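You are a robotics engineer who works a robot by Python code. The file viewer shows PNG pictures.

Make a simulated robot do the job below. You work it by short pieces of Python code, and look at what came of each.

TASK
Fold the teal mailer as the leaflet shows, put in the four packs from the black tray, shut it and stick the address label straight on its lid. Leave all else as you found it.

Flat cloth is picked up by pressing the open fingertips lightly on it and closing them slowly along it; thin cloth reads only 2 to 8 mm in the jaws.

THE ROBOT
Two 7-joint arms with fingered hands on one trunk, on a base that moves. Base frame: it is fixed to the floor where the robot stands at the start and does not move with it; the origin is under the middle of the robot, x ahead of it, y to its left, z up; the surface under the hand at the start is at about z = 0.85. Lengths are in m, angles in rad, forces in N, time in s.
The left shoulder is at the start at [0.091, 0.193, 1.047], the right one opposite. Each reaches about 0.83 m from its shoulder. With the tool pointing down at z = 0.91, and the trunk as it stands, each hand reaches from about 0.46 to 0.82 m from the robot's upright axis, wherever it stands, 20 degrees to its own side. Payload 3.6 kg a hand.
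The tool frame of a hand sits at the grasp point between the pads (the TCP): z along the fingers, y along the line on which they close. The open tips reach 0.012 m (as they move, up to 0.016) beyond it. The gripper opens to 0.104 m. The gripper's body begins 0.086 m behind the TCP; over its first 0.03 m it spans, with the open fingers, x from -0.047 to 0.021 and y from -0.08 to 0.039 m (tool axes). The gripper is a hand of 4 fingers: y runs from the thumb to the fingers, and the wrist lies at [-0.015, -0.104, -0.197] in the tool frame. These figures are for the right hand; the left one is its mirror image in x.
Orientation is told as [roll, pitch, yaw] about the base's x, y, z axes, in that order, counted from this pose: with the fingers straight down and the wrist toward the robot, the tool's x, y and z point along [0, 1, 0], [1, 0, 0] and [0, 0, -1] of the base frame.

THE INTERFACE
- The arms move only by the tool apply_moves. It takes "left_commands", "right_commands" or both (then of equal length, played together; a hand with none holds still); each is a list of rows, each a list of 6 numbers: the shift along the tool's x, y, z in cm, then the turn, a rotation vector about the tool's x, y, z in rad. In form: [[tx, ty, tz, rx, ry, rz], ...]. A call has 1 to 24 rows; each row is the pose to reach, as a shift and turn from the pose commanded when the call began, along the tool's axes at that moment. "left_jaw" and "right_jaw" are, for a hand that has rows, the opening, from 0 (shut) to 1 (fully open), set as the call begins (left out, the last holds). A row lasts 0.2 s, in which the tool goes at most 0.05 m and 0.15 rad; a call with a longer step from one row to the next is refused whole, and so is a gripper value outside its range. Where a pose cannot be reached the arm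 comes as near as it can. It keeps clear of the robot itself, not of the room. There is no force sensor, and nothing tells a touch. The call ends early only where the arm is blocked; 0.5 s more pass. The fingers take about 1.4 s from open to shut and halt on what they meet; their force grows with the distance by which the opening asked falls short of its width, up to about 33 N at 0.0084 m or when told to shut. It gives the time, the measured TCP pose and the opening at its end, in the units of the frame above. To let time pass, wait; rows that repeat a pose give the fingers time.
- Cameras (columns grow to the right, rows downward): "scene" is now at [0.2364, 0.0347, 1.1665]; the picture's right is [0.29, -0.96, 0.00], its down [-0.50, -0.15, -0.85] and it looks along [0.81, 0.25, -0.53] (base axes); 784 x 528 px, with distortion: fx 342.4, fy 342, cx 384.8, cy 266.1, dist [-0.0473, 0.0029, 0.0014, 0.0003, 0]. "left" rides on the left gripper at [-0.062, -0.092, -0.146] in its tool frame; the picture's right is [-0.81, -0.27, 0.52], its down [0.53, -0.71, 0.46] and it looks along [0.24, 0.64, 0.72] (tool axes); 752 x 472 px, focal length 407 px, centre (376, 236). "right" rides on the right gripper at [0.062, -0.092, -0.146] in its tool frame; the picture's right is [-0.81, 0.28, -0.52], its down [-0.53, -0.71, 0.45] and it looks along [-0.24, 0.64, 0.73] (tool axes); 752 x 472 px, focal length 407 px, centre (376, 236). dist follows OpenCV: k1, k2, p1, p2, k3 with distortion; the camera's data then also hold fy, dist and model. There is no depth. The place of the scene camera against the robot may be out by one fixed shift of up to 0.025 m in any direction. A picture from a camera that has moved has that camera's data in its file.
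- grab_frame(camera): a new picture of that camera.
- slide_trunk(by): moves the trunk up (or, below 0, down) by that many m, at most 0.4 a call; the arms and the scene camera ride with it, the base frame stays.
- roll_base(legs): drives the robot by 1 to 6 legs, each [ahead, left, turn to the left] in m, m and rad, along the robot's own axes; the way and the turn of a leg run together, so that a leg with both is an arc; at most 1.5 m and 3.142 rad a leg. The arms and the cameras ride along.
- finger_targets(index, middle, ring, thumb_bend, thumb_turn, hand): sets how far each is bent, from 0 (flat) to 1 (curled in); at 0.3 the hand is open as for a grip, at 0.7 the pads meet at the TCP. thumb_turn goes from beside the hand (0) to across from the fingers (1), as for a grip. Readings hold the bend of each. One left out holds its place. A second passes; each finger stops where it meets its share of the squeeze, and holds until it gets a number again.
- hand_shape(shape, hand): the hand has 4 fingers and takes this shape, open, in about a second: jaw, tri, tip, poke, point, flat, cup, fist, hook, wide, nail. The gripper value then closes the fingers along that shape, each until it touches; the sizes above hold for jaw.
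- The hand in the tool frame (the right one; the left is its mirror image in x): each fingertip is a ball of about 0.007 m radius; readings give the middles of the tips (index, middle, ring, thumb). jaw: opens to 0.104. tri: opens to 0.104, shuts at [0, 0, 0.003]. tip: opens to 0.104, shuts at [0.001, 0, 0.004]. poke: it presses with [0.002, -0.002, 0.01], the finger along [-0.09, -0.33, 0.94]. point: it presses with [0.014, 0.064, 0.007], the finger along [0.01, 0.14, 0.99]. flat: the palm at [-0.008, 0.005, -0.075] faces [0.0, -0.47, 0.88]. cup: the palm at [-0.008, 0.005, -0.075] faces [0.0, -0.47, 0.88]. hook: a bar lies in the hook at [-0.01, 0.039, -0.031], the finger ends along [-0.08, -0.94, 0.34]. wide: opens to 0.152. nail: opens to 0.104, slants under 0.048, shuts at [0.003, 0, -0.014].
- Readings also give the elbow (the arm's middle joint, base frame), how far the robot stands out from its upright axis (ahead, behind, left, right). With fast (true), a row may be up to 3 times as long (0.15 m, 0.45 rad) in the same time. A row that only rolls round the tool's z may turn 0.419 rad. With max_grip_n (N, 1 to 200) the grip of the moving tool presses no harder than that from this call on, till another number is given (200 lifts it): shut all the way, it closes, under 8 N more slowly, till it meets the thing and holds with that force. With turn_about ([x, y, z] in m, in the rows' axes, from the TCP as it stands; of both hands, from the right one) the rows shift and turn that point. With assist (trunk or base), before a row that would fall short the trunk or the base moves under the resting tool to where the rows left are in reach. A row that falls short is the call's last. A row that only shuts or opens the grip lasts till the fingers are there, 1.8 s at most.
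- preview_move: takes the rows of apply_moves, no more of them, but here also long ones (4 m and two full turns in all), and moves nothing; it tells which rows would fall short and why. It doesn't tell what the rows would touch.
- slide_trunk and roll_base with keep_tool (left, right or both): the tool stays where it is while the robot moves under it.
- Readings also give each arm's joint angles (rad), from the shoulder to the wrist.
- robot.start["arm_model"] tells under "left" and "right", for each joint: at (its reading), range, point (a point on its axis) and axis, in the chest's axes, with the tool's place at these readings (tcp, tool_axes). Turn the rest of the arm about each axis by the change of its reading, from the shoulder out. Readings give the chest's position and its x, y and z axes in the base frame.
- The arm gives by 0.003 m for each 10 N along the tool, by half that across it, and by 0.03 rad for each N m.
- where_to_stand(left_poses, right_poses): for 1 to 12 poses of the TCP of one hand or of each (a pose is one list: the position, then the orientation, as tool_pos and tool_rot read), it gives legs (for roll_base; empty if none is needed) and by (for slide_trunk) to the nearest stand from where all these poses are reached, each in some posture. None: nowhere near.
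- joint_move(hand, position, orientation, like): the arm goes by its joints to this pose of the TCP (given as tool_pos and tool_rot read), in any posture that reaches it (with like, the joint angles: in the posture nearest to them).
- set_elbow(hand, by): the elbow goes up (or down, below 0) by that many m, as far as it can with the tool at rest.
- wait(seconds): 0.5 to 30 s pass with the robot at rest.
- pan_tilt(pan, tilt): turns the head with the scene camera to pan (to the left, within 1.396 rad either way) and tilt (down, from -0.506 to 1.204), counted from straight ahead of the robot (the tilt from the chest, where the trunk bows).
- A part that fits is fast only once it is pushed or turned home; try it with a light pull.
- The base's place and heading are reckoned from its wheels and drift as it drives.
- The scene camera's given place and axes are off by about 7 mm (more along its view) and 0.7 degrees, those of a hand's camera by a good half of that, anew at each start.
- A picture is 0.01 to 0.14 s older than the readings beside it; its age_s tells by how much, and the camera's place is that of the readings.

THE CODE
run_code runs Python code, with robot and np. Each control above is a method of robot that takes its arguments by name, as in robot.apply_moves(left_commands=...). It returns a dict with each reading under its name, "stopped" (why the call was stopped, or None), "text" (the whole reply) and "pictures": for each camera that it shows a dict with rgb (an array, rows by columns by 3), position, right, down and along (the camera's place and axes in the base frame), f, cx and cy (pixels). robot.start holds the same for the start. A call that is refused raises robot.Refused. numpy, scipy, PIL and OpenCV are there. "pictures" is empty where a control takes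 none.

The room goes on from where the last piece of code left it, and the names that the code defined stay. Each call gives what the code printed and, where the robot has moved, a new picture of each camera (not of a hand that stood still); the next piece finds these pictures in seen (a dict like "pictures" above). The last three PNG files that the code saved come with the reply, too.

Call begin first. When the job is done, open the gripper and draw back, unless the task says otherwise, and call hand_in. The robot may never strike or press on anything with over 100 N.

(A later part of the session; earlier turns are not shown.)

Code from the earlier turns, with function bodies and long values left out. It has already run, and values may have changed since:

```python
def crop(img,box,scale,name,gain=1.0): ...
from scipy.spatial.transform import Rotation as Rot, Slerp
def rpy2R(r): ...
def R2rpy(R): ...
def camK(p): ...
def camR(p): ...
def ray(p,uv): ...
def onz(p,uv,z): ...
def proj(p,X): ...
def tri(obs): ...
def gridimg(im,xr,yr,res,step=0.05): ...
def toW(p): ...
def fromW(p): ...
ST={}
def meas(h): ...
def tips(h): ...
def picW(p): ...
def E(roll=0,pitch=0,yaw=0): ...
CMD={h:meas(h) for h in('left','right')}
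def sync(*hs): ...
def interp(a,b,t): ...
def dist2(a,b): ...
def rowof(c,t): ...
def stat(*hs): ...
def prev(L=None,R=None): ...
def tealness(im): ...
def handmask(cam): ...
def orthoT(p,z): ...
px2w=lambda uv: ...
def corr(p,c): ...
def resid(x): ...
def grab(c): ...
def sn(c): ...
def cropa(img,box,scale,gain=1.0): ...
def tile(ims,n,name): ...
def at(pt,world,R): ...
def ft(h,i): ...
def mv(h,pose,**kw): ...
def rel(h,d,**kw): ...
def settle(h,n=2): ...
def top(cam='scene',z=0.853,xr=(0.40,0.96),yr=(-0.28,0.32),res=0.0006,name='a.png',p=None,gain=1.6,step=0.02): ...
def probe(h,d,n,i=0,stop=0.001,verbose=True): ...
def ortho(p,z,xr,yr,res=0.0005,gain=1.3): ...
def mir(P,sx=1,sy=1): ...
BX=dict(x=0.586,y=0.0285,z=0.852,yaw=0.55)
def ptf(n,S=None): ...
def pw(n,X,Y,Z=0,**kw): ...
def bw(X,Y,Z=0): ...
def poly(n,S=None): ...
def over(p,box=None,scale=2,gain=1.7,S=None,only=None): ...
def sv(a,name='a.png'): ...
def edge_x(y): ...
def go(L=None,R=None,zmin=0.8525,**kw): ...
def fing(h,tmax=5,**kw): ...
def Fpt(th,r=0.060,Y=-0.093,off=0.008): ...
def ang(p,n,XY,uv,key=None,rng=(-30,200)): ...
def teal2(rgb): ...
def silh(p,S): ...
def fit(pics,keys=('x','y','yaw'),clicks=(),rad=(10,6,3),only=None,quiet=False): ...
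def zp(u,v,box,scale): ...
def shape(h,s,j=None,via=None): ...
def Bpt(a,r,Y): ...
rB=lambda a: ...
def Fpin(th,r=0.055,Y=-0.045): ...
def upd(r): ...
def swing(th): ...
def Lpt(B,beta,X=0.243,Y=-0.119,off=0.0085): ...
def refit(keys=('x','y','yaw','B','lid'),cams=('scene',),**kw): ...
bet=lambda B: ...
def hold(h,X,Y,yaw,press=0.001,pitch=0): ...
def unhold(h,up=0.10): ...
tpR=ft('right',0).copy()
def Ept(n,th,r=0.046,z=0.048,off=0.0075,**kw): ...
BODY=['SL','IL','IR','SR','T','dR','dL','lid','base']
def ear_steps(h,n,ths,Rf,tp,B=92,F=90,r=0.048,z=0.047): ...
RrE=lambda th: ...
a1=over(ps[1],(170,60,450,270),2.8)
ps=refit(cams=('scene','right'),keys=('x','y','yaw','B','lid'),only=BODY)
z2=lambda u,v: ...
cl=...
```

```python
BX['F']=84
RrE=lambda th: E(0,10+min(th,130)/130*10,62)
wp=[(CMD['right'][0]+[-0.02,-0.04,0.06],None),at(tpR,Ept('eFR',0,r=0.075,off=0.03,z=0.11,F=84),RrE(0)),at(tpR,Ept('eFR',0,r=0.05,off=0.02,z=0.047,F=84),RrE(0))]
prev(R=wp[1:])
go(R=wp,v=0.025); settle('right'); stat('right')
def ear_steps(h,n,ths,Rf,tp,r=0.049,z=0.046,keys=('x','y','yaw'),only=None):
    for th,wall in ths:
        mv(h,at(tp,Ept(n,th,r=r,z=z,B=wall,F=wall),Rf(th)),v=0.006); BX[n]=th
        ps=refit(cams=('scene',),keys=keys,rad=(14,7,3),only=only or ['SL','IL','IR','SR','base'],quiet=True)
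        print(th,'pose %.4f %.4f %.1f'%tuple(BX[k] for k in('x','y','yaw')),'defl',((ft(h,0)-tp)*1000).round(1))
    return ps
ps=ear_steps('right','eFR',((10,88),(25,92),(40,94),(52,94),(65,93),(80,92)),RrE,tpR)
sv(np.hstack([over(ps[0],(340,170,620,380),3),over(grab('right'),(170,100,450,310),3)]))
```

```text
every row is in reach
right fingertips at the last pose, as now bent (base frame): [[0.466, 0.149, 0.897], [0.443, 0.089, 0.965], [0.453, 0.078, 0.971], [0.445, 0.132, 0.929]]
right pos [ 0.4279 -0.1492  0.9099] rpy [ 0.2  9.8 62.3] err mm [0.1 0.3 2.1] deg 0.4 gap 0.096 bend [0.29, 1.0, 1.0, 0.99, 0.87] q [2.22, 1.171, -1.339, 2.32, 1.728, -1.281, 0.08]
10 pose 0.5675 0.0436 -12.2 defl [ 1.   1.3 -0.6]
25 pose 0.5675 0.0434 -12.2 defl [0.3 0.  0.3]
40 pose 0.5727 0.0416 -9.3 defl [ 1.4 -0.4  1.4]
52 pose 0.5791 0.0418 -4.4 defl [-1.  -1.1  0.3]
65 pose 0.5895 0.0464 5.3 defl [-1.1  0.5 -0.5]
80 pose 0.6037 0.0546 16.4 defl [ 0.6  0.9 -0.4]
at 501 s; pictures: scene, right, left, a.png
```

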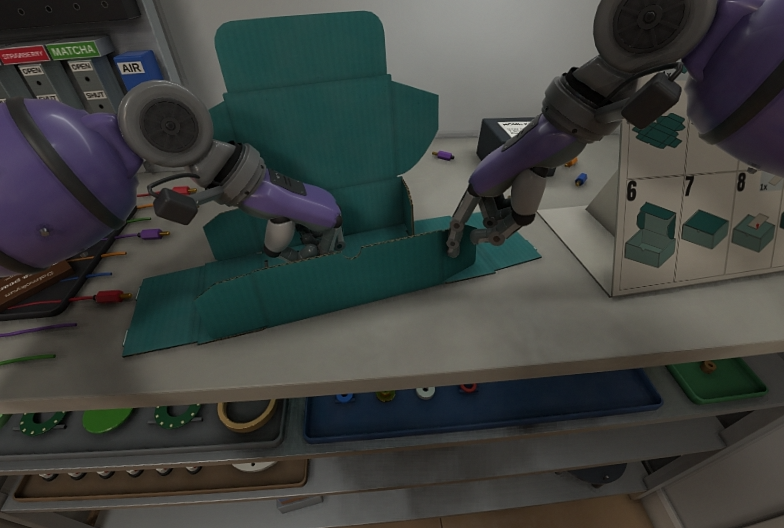

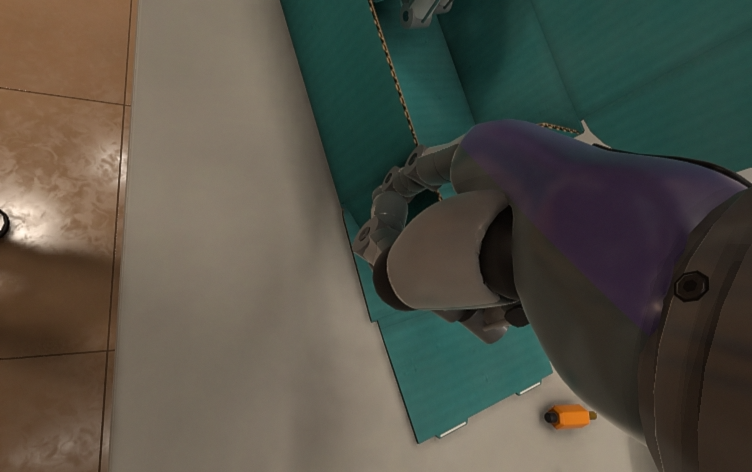

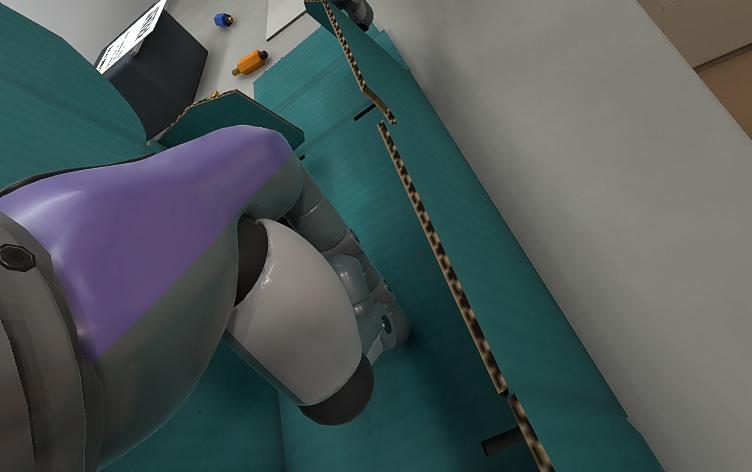

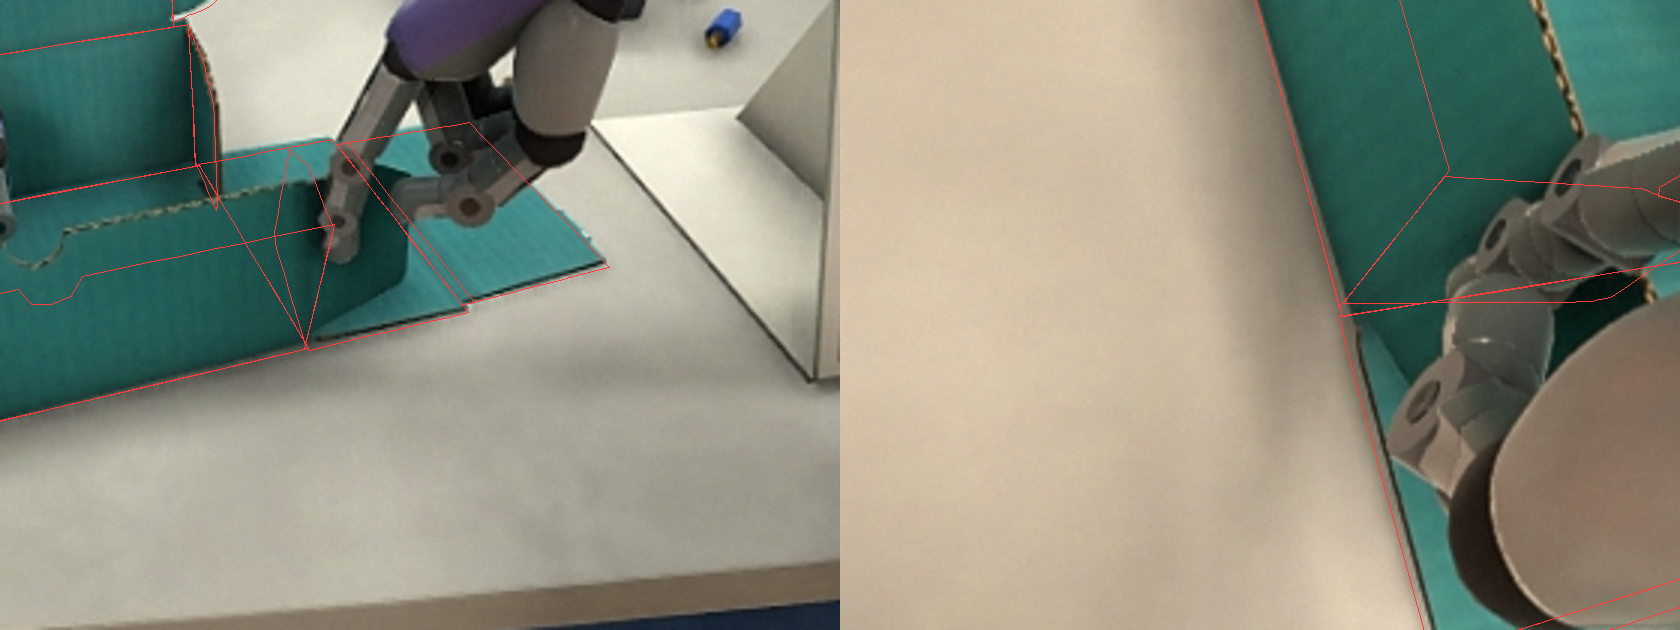

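```python
rel('right',[-0.025,-0.012,0],v=0.006); rel('right',[0,0,0.09])
BX.update(eFR=0,F=90)
rel('left',[0,0,0.006],v=0.003); stat('left')
ps=refit(cams=('scene','right'),only=['SL','IL','IR','SR','base'],keys=('x','y','yaw'))
Rr=E(0,0,25)
go(R=[at(tpR,bw(0.0,-0.17,0.13),Rr),at(tpR,bw(0.088,-0.17,0.10),Rr),at(tpR,bw(0.088,-0.17,0.02),Rr)]); settle('right')
go(R=at(tpR,bw(0.088,-0.17,0.0065),Rr),v=0.004); print(tips('right'))
piv=tips('left')[0]*[1,1,0]; p0=bw(0.075,-0.17,0.0065)
for d in (5,10,15):
    q=Rot.from_euler('z',-d,degrees=True).apply(p0-piv)+piv
    go(R=at(tpR,q,Rr),v=0.006)
    c=Rot.from_euler('z',-5,degrees=True).apply(np.array([BX['x'],BX['y'],0])-piv)+piv; BX.update(x=c[0],y=c[1],yaw=BX['yaw']-5)
    ps=refit(cams=('scene',),only=['SL','IL','IR','SR','base'],keys=('x','y','yaw'),rad=(14,7,3))
sv(over(ps[0],(100,120,680,380),2.4))
```

```text
left pos [0.5907 0.091  0.8601] rpy [ -0.1   0.2 -70.6] err mm [0.6 0.8 3.1] deg 0.4 gap 0.0 bend [0.74, 0.93, 0.95, 1.0, 1.0] q [1.97, 0.775, -1.258, 1.684, 1.672, -1.145, -0.389]
fit {'x': 0.605, 'y': 0.0513, 'yaw': 16.9} n 241 med px 0.44
[[ 0.7391 -0.0864  0.8583]
 [ 0.6869 -0.1364  0.9167]
 [ 0.6906 -0.1502  0.9217]
 [ 0.7094 -0.0942  0.8859]]
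fit {'x': 0.6047, 'y': 0.0529, 'yaw': 16.8} n 145 med px 0.48
fit {'x': 0.6047, 'y': 0.0529, 'yaw': 16.9} n 148 med px 0.50
fit {'x': 0.6046, 'y': 0.0531, 'yaw': 16.8} n 146 med px 0.46
at 516 s; pictures: scene, right, a.png
```

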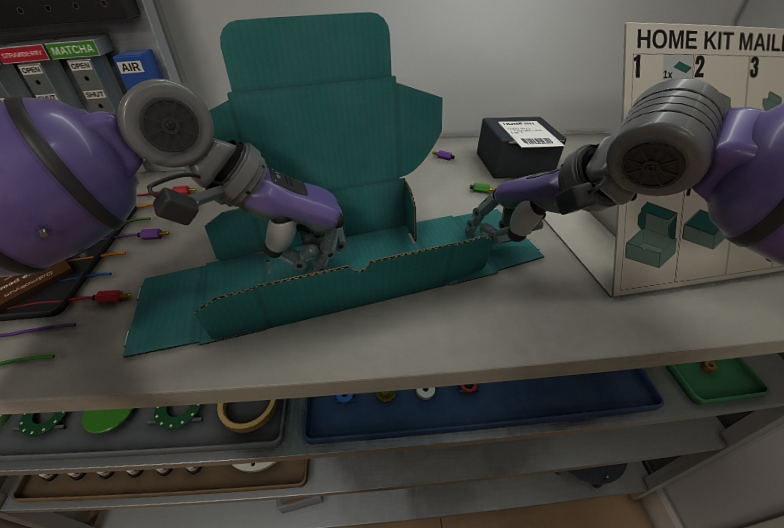

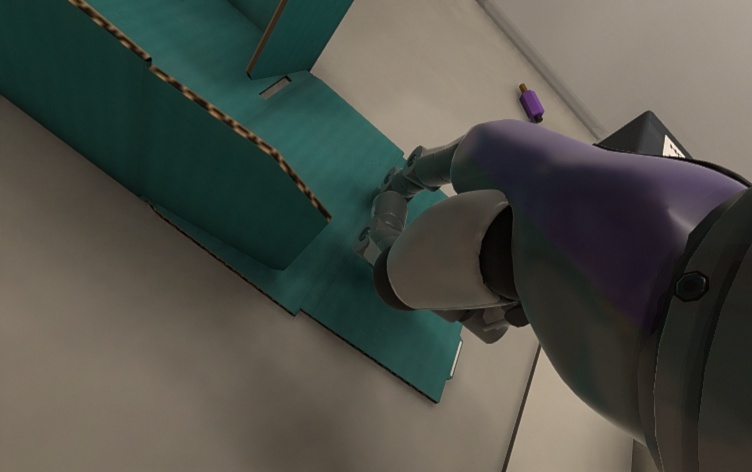

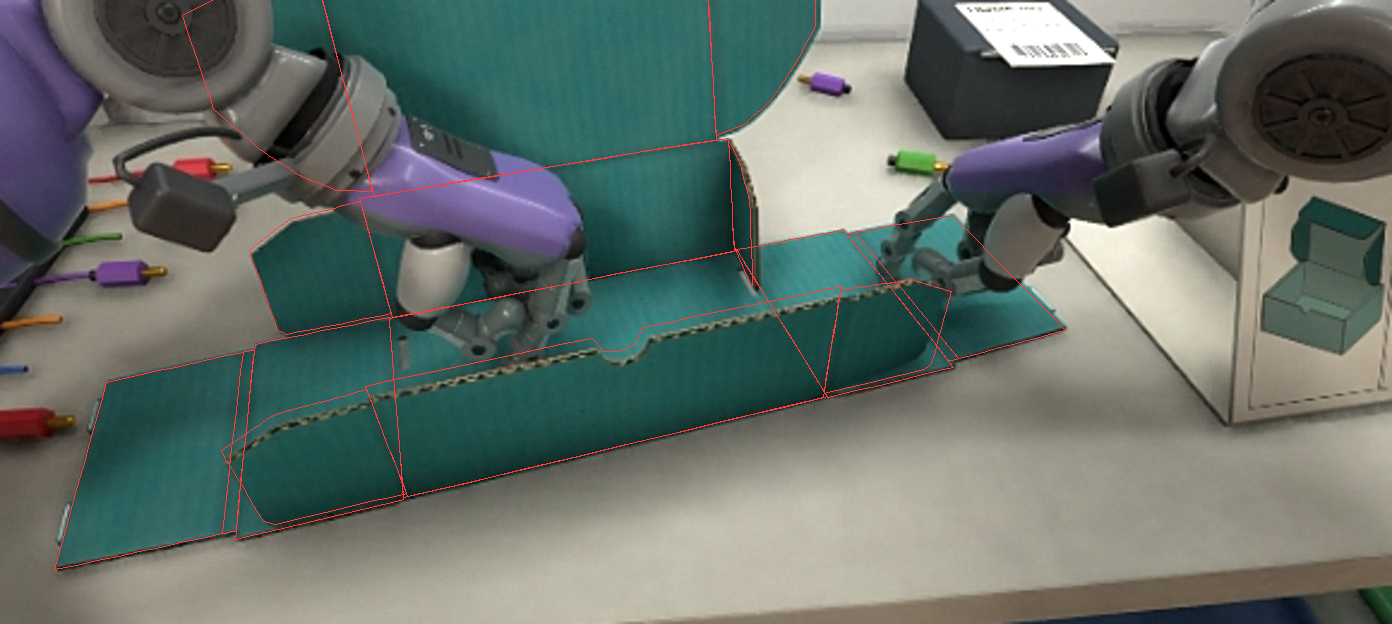

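```python
rel('right',[0,0,0.01]); rel('left',[0,0,0.002],v=0.003)
go(R=at(tpR,bw(0.085,-0.17,0.018),Rr)); go(R=at(tpR,bw(0.085,-0.17,0.0028),Rr),v=0.004); print(tips('right')[0],(meas('right')[0]-CMD['right'][0])*1000)
p0=bw(0.074,-0.17,0.0028)
for d in (5,10,16):
    q=Rot.from_euler('z',-d,degrees=True).apply(p0-piv)+piv
    go(R=at(tpR,q,Rr),v=0.005)
    c=Rot.from_euler('z',-5,degrees=True).apply(np.array([BX['x'],BX['y'],0])-piv)+piv; BX.update(x=c[0],y=c[1],yaw=BX['yaw']-5)
    ps=refit(cams=('scene',),only=['SL','IL','IR','SR','base'],keys=('x','y','yaw'),rad=(14,7,3))
sv(over(ps[0],(100,120,680,380),2.0))
```

```text
[ 0.7357 -0.0873  0.8567] [ 0.0612 -1.7077  0.8   ]
fit {'x': 0.5998, 'y': 0.0502, 'yaw': 12.8} n 151 med px 0.37
fit {'x': 0.5943, 'y': 0.0494, 'yaw': 8.1} n 152 med px 0.39
fit {'x': 0.588, 'y': 0.0483, 'yaw': 2.6} n 154 med px 0.33
at 524 s; pictures: scene, right, a.png
```

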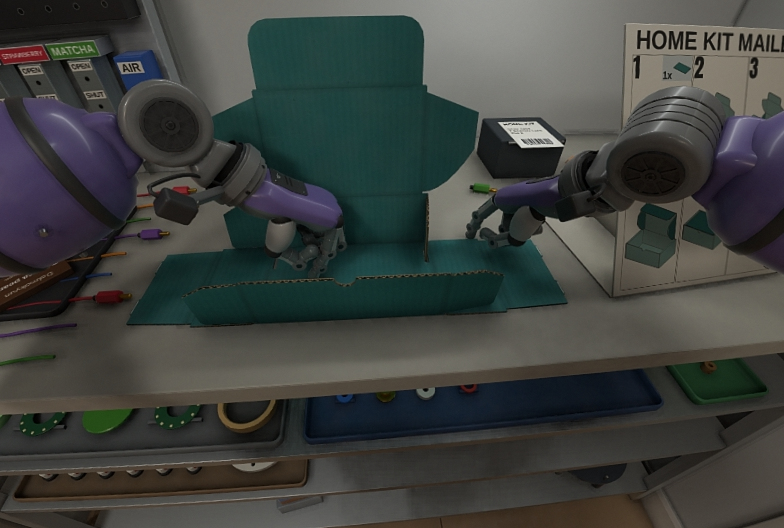

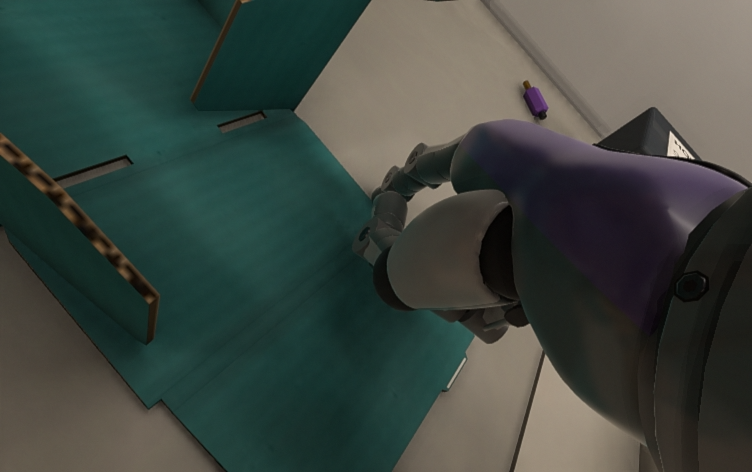

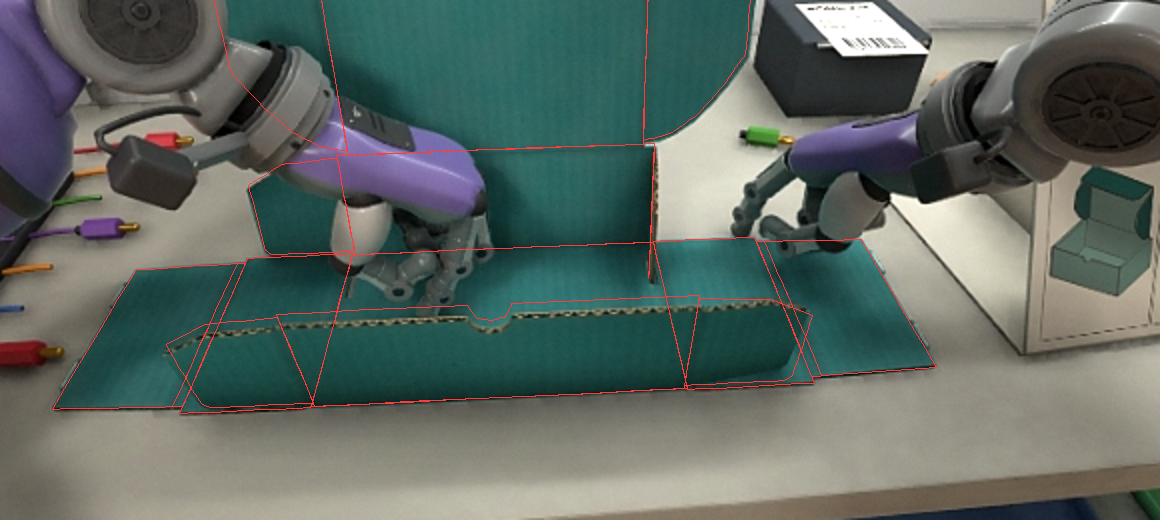

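```python
q=Rot.from_euler('z',-20,degrees=True).apply(p0-piv)+piv; go(R=at(tpR,q,Rr),v=0.005)
rel('right',[0.004,0,0.02],v=0.006); rel('right',[0,-0.01,0.10]); sync('right')
go(R=([0.50,-0.17,1.0],E(0,5,50)))
unhold('left',0.12)
shape('left','jaw',1.0,via='point'); sync('left')
BX['yaw']=-1; BX['x']=0.583
ps=refit(cams=('scene','right'),only=['SL','IL','IR','SR','base'],keys=('x','y','yaw'),rad=(14,7,3))
def hold2(h,X,Y,yaw,press=0.005):
    Rh=E(0,0,yaw+BX['yaw']); tp=np.array([0,0,0.003])
    mv(h,[at(tp,bw(X,Y,0.11),Rh),at(tp,bw(X,Y,0.02),Rh)]); settle(h); f0=np.array(ST[h+'_fingertips'])
    mv(h,at(tp,bw(X,Y,0.0075-press),Rh),v=0.005); print(h,'holds, lag mm',((meas(h)[0]-CMD[h][0])*1000).round(1),'defl',((np.array(ST[h+'_fingertips'])-f0)*1000).round(1).tolist(),tips(h)[:,2])
hold2('left',-0.012,0.030,-88,press=0.007)
```

```text
left point [0.29, 1.0, 1.0, 0.99, 0.87] [[-0.0135, 0.0629, -0.0003], [0.0102, -0.0068, -0.058], [0.0251, -0.0086, -0.0623], [-0.0185, 0.0312, -0.0271]]
left jaw [0.31, 0.3, 0.3, 0.36, 0.97] [[-0.0064, 0.0586, 0.0038], [0.0114, 0.0582, 0.0034], [0.027, 0.0585, -0.0004], [0.0001, -0.0591, 0.0005]]
fit {'x': 0.5837, 'y': 0.0477, 'yaw': -0.8} n 253 med px 0.41
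Traceback (most recent call last):
  File "code68", line 13, in <module>
    hold2('left',-0.012,0.030,-88,press=0.007)
    ~~~~~^^^^^^^^^^^^^^^^^^^^^^^^^^^^^^^^^^^^^
  File "code68", line 12, in hold2
    mv(h,at(tp,bw(X,Y,0.0075-press),Rh),v=0.005); print(h,'holds, lag mm',((meas(h)[0]-CMD[h][0])*1000).round(1),'defl',((np.array(ST[h+'_fingertips'])-f0)*1000).round(1).tolist(),tips(h)[:,2])
    ~~^^^^^^^^^^^^^^^^^^^^^^^^^^^^^^^^^^^^^^^^^^
  File "code13", line 4, in mv
    def mv(h,pose,**kw): return go(**{('L' if h=='left' else 'R'):pose},**kw)
                                ~~^^^^^^^^^^^^^^^^^^^^^^^^^^^^^^^^^^^^^^^^^^^
  File "code23", line 14, in go
    if tp[0]>edge_x(tp[1])-0.006 and tp[2]<zmin and tp[2]<T0[i][2]-1e-4: raise RuntimeError('guard: %s tip %d at %s'%(h,i,tp))
                                                                         ^^^^^^^^^^^^^^^^^^^^^^^^^^^^^^^^^^^^^^^^^^^^^^^^^^^^^
RuntimeError: guard: left tip 0 at [0.567  0.0191 0.8517]
at 540 s; pictures: scene, right, left
```

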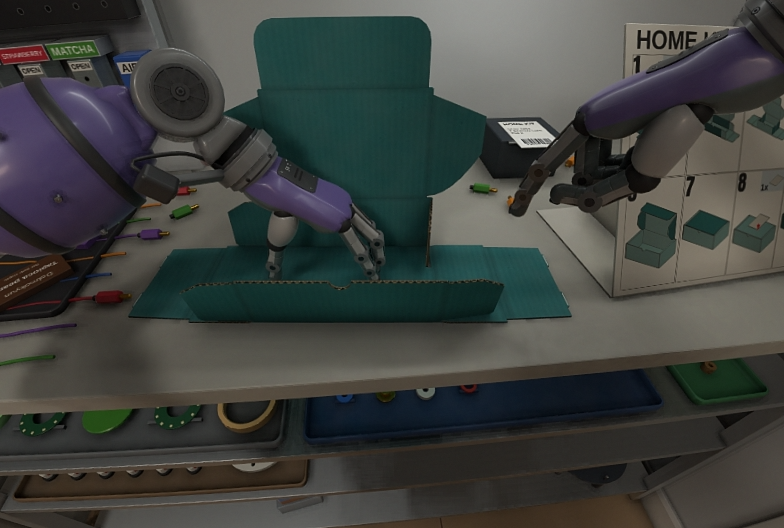

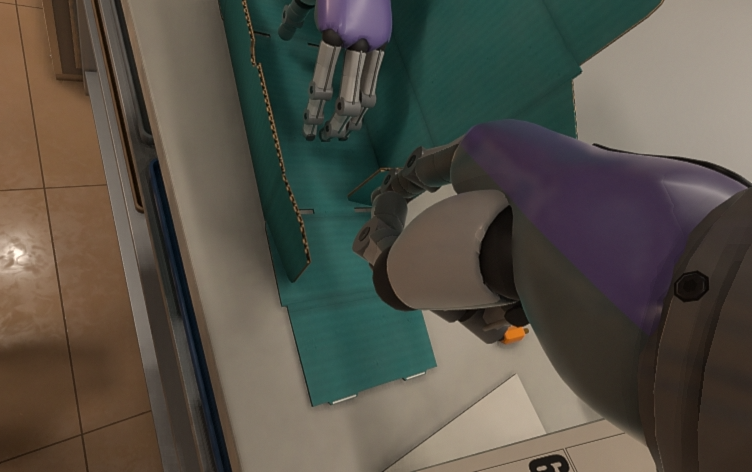

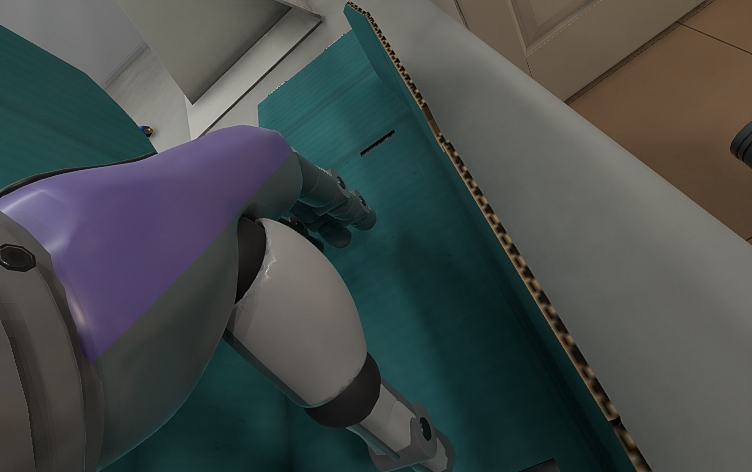

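```python
def hold2(h,X,Y,yaw,press=0.006,approach=True):
    T=np.array(ST[h+'_fingertips']); pit=-np.degrees((T[:2,2].mean()-T[3,2])/(T[:2,1].mean()-T[3,1]))
    Rh=E(0,pit,yaw+BX['yaw']); tp=np.array([0,0,(T[:2,2].mean()+T[3,2])/2])
    if approach: mv(h,at(tp,bw(X,Y,0.11),Rh))
    mv(h,at(tp,bw(X,Y,0.02),Rh)); settle(h); f0=np.array(ST[h+'_fingertips'])
    mv(h,at(tp,bw(X,Y,0.0075-press),Rh),v=0.005,zmin=0.849); print(h,'holds, lag mm',((meas(h)[0]-CMD[h][0])*1000).round(1),'defl',((np.array(ST[h+'_fingertips'])-f0)*1000).round(1).tolist(),tips(h)[:,2])
hold2('left',-0.012,0.030,-88,press=0.008,approach=False)
RrE=lambda th: E(0,12+min(th,130)/130*5,72)
wp=[at(tpR,Ept('eFR',0,r=0.075,off=0.03,z=0.11,F=86),RrE(0)),at(tpR,Ept('eFR',0,r=0.053,off=0.02,z=0.03,F=86),RrE(0))]
go(R=wp,v=0.025); settle('right')
ps=ear_steps('right','eFR',((10,88),(25,91),(40,93),(52,93)),RrE,tpR,r=0.053,z=0.03)
BX['F']=93
sv(np.hstack([over(ps[0],(340,170,620,380),3),over(grab('left'),(280,0,560,210),3)]))
```

```text
left holds, lag mm [ 1.  -2.3  9. ] defl [[0.0, 0.0, 0.0], [-0.5, 0.8, 0.3], [0.0, 0.0, 0.0], [-0.2, -0.1, 0.2]] [0.8605 0.8607 0.8649 0.86  ]
10 pose 0.5840 0.0487 -0.8 defl [ 0.6  0.  -0.8]
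25 pose 0.5840 0.0485 -0.9 defl [-1.1 -0.1 -0.5]
40 pose 0.5840 0.0486 -0.9 defl [ 0.2 -0.4 -0.5]
52 pose 0.5840 0.0485 -0.9 defl [ 0.7  1.  -0.4]
at 556 s; pictures: scene, right, left, a.png
```

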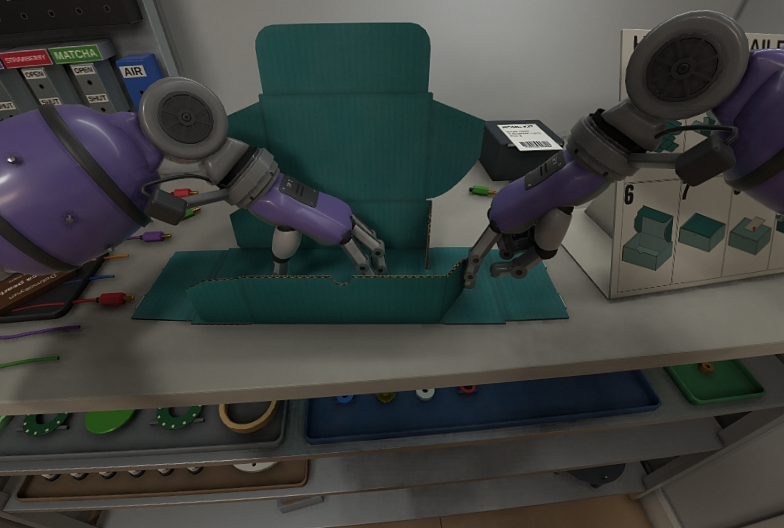

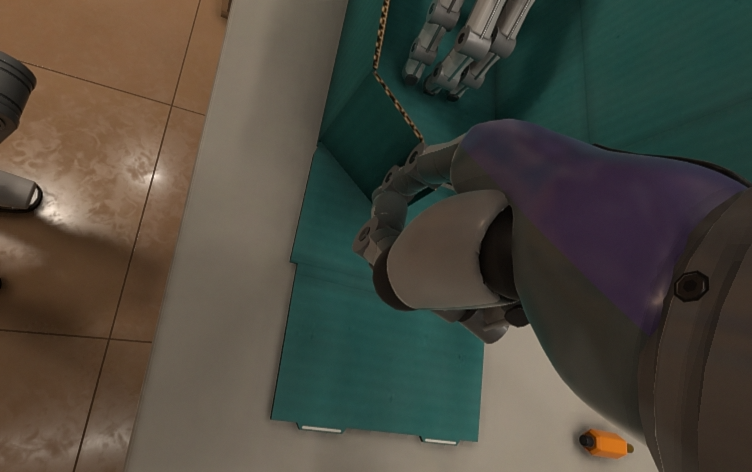

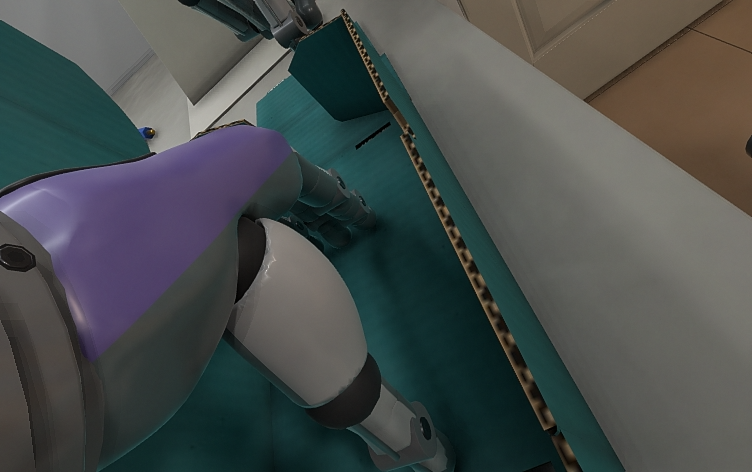

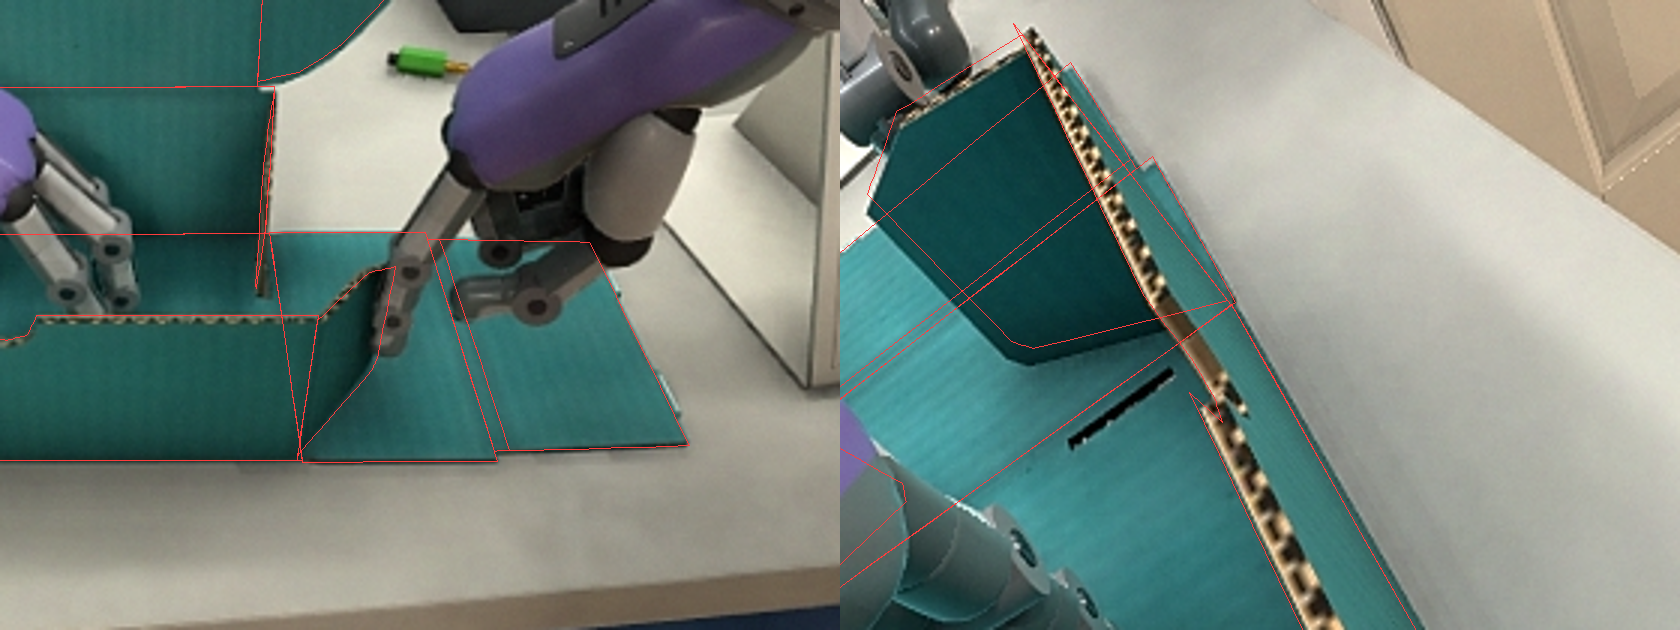

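```python
go(R=[at(tpR,Ept('eFR',th,r=0.052,z=0.03,F=f),RrE(th)) for th,f in ((65,93),(80,92),(95,91),(110,89),(122,87),(132,85),(140,83))],v=0.006); upd(robot.wait(seconds=0.5))
BX.update(eFR=138,F=83); a1=over(grab('scene'),(340,170,620,380),3)
go(R=[at(tpR,Ept('eFR',th,r=0.052,z=0.03,F=84),RrE(th)) for th in (125,110,95,80,70)],v=0.008)
rel('right',[0,-0.01,0.08])
BX.update(eFR=95,F=82)
ps=[grab('scene'),grab('right')]
sv(np.hstack([a1,over(ps[0],(340,170,620,380),3)]))
```

```text
at 566 s; pictures: scene, right, a.png
```

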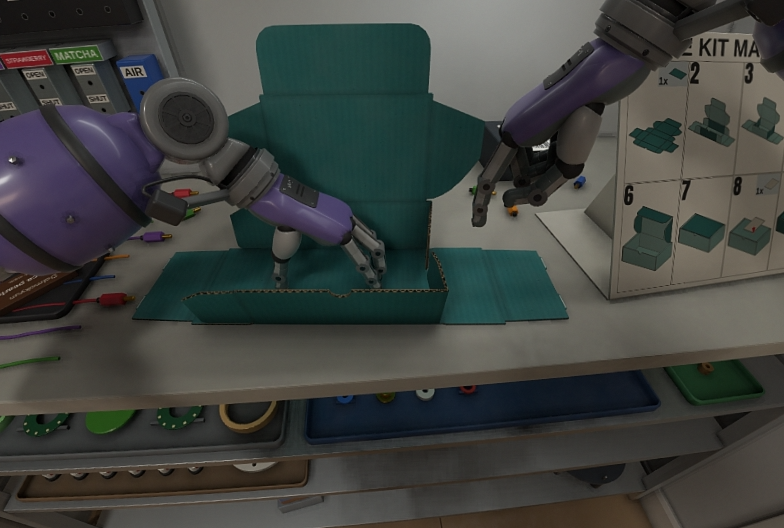

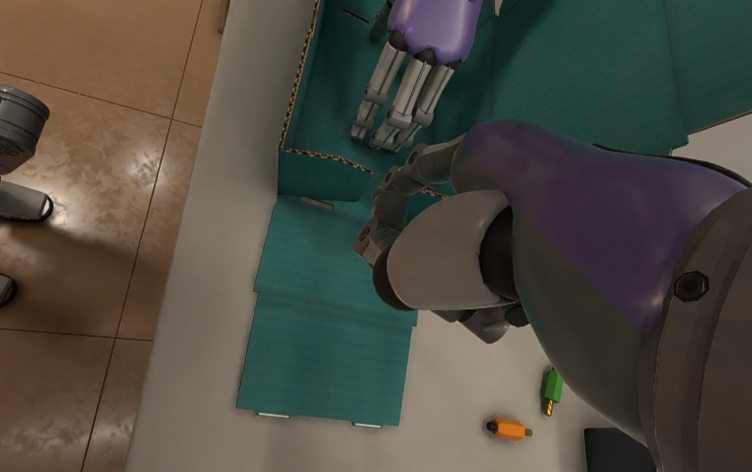

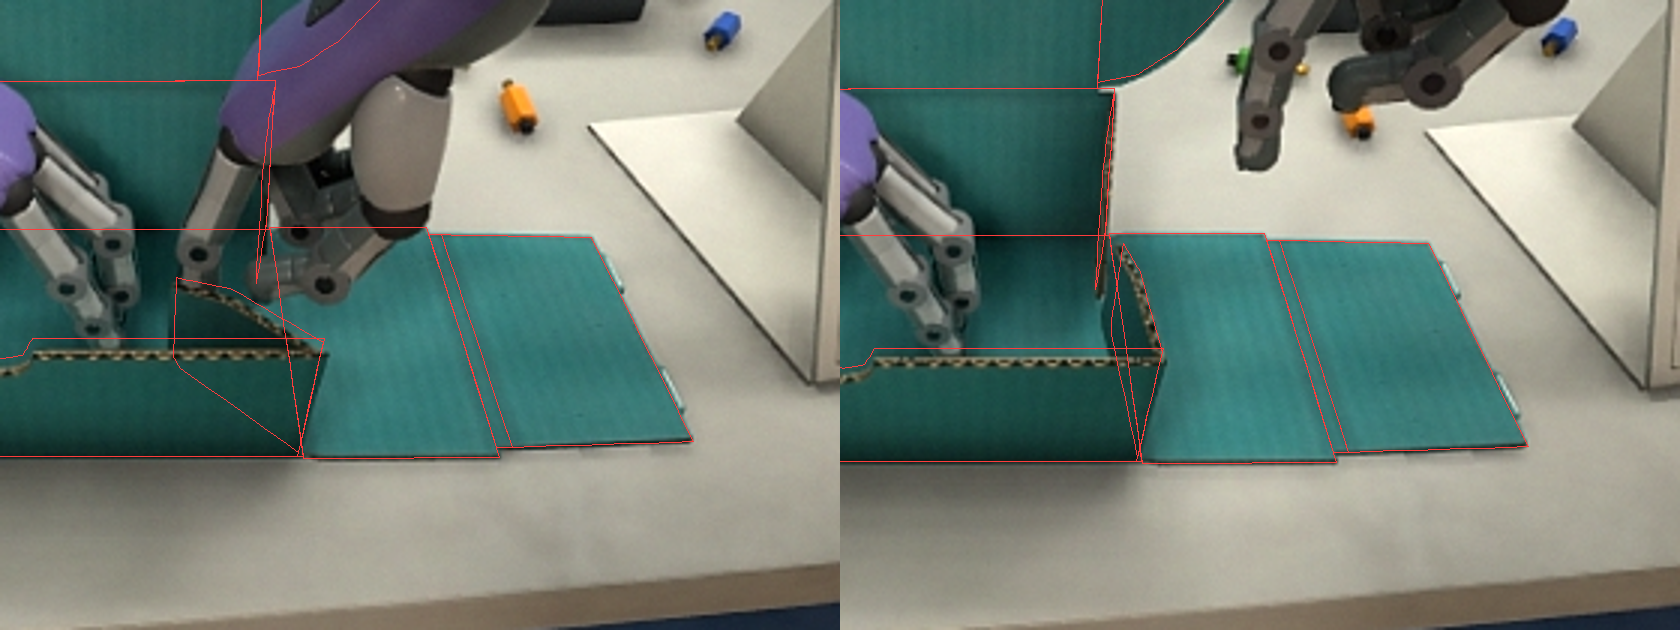

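```python
BX.update(eFR=99,F=78)
unhold('left',0.12); sync()
go(L=([0.56,0.25,1.0],E(0,0,-70)))
shape('left','point'); tpL=ft('left',0).copy()
shape('right','jaw',0.8); sync()
ps=refit(cams=('scene','left','right'),only=['SL','IL','IR','SR','base','eBL','T','lid','dL','dR'],keys=('x','y','yaw','B'))
hold2('right',-0.014,-0.02,86,press=0.007)
RlE=lambda th: E(0,8+min(th,130)/130*8,-72+min(th,130)/130*20)
wp=[at(tpL,Ept('eBL',0,r=0.10,off=0.0,z=0.09,B=77),RlE(0)),at(tpL,Ept('eBL',0,r=0.09,off=0.016,z=0.03,B=77),RlE(0)),at(tpL,Ept('eBL',0,r=0.053,off=0.016,z=0.03,B=77),RlE(0))]
prev(L=wp)
go(L=wp[:2],v=0.025); settle('left'); go(L=wp[2],v=0.01)
ps=ear_steps('left','eBL',((8,82),(22,88),(38,92),(52,93)),RlE,tpL,r=0.053,z=0.03)
BX['B']=93
sv(np.hstack([over(ps[0],(130,150,410,360),3),over(grab('left'),(300,40,580,250),3)]))
```

```text
left point [0.29, 1.0, 1.0, 0.99, 0.87] [[-0.0136, 0.0615, 0.0003], [0.0092, -0.0071, -0.0577], [0.0248, -0.0092, -0.0622], [-0.018, 0.0309, -0.0267]]
right jaw [0.38, 0.38, 0.38, 0.38, 0.98] [[0.0054, 0.0489, 0.0038], [-0.0111, 0.0476, 0.0034], [-0.0268, 0.0485, -0.0004], [0.0003, -0.0505, 0.0029]]
fit {'x': 0.5839, 'y': 0.0478, 'yaw': -0.7, 'B': 81.4} n 434 med px 0.46
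right holds, lag mm [1.3 1.  7.5] defl [[0.0, 0.0, 0.0], [0.4, -0.8, -0.4], [0.0, 0.0, 0.0], [-0.2, -0.9, 0.7]] [0.8599 0.8608 0.8643 0.859 ]
every row is in reach
left fingertips at the last pose, as now bent (base frame): [[0.765, 0.371, 0.878], [0.787, 0.432, 0.945], [0.802, 0.434, 0.95], [0.76, 0.398, 0.909]]
8 pose 0.5841 0.0484 -0.8 defl [ 0.4  0.  -0.2]
22 pose 0.5840 0.0485 -0.8 defl [-0.5  2.6 -0.4]
38 pose 0.5840 0.0484 -0.8 defl [-1.1 -0.9 -1.1]
52 pose 0.5840 0.0485 -0.8 defl [-0.7  0.9 -0.2]
at 594 s; pictures: scene, right, left, a.png
```

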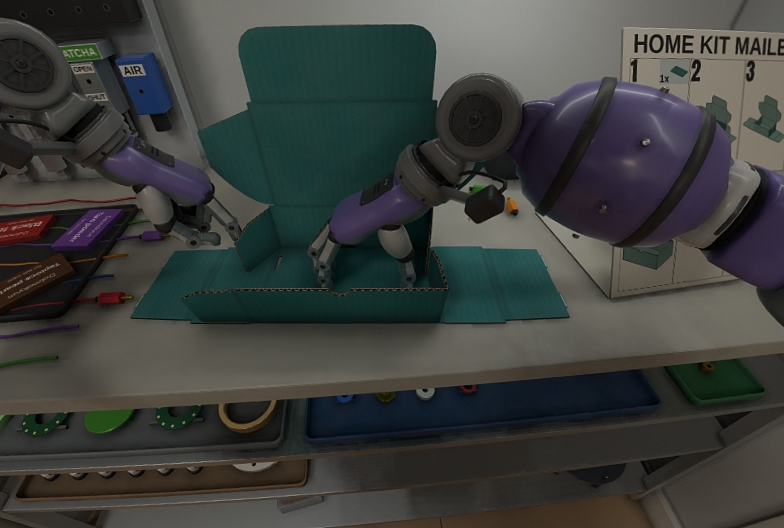

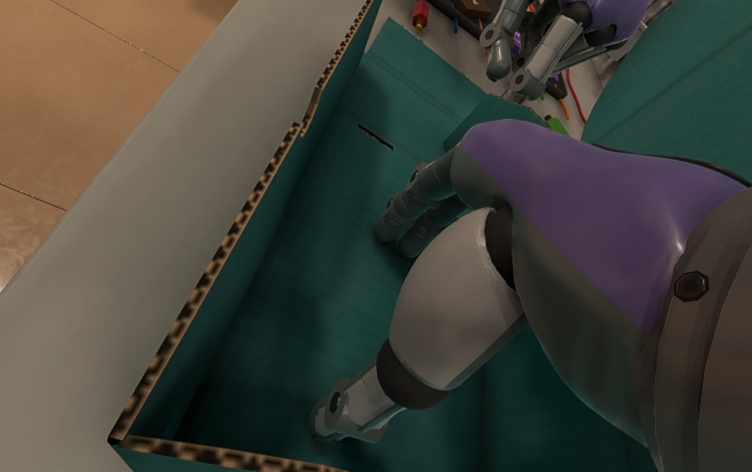

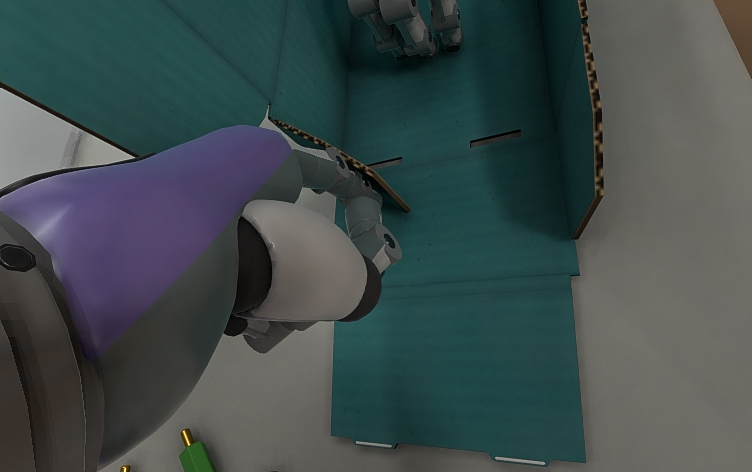

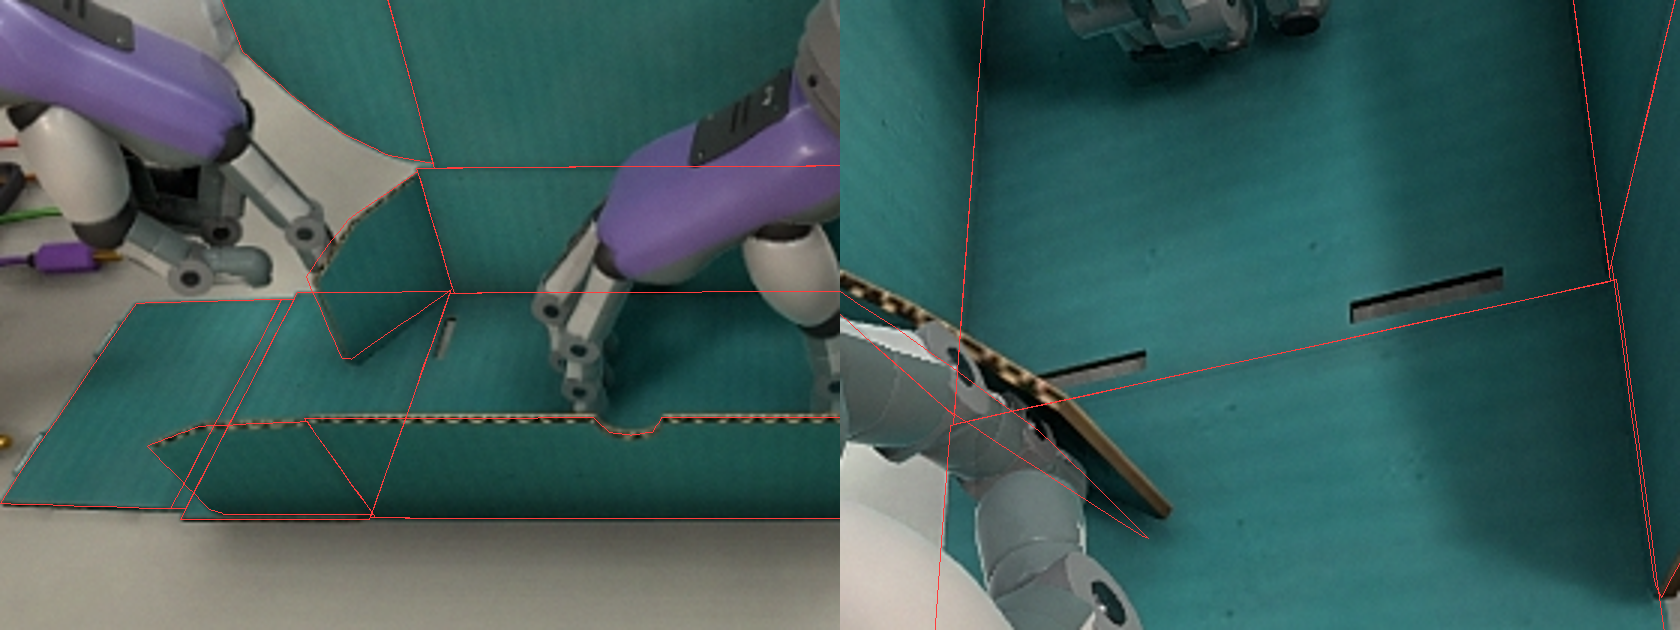

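```python
go(L=[at(tpL,Ept('eBL',th,r=0.052,z=0.03,B=f),RlE(th)) for th,f in ((65,93),(80,92),(95,91),(110,89),(122,87),(131,85),(138,83))],v=0.006); upd(robot.wait(seconds=0.5))
BX.update(eBL=138,B=83); a1=over(grab('scene'),(130,150,410,360),2.7)
go(L=[at(tpL,Ept('eBL',th,r=0.052,z=0.03,B=84),RlE(th)) for th in (125,110,95,80,70)],v=0.008)
BX.update(eBL=98,B=80)
RlF=lambda th: E(0,12+min(th,130)/130*5,-72)
go(L=[at(tpL,bw(0.0,0.20,0.06),RlF(0)),at(tpL,bw(-0.10,0.20,0.06),RlF(0)),at(tpL,Ept('eFL',0,r=0.053,off=0.018,z=0.03,F=78),RlF(0))],v=0.02); settle('left')
ps=ear_steps('left','eFL',((8,82),(22,88),(38,92),(52,93)),RlF,tpL,r=0.053,z=0.03)
BX['F']=93
sv(np.hstack([a1,over(ps[0],(130,150,410,360),2.7)]))
```

```text
8 pose 0.5840 0.0482 -0.8 defl [0.3 1.  0.7]
22 pose 0.5839 0.0482 -0.8 defl [0.3 1.  0.7]
38 pose 0.5840 0.0483 -0.8 defl [0.3 1.  0.7]
52 pose 0.5839 0.0483 -0.8 defl [ 0.3  0.4 -0.2]
at 609 s; pictures: scene, left, a.png
```

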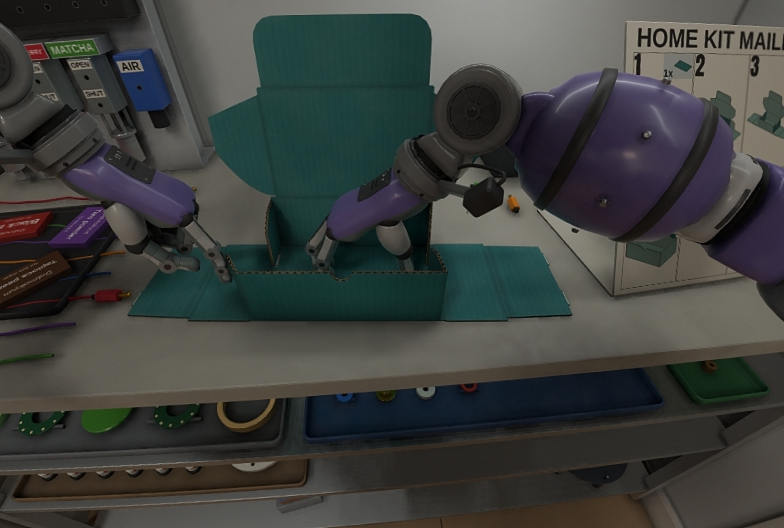

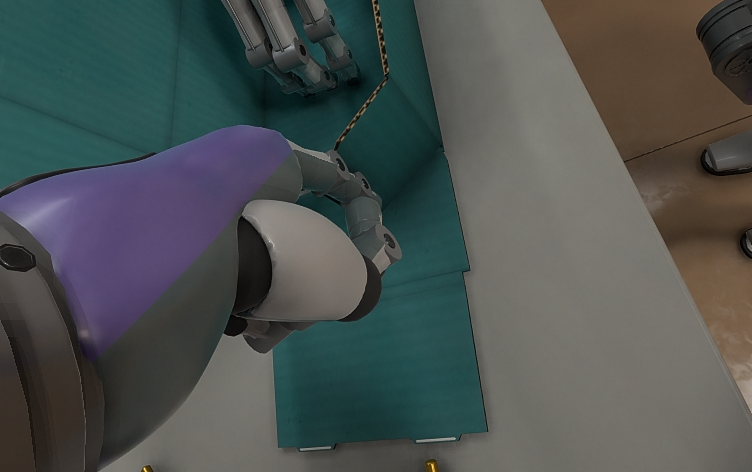

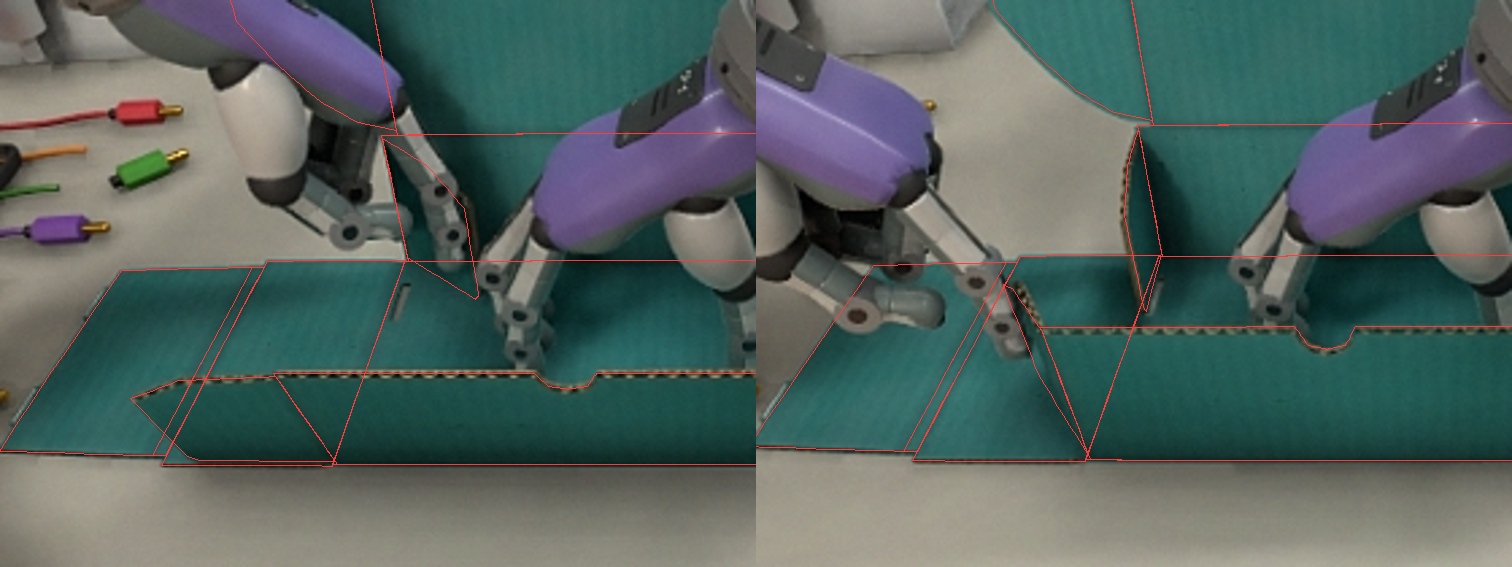

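```python
go(L=[at(tpL,Ept('eFL',th,r=0.052,z=0.03,F=f),RlF(th)) for th,f in ((65,93),(80,92),(95,91),(110,89),(122,86),(131,84),(138,82))],v=0.006); upd(robot.wait(seconds=0.5))
go(L=[at(tpL,Ept('eFL',th,r=0.052,z=0.03,F=83),RlF(th)) for th in (125,110,95,80,70)],v=0.008)
rel('left',[0,0.02,0.10])
BX.update(eFL=97,F=79,eBL=96)
ps=[grab('scene'),grab('left')]
sv(np.hstack([over(ps[0],(190,160,490,360),2.7),over(ps[1],(240,0,600,240),2.25)]))
```

```text
at 618 s; pictures: scene, left, a.png
```

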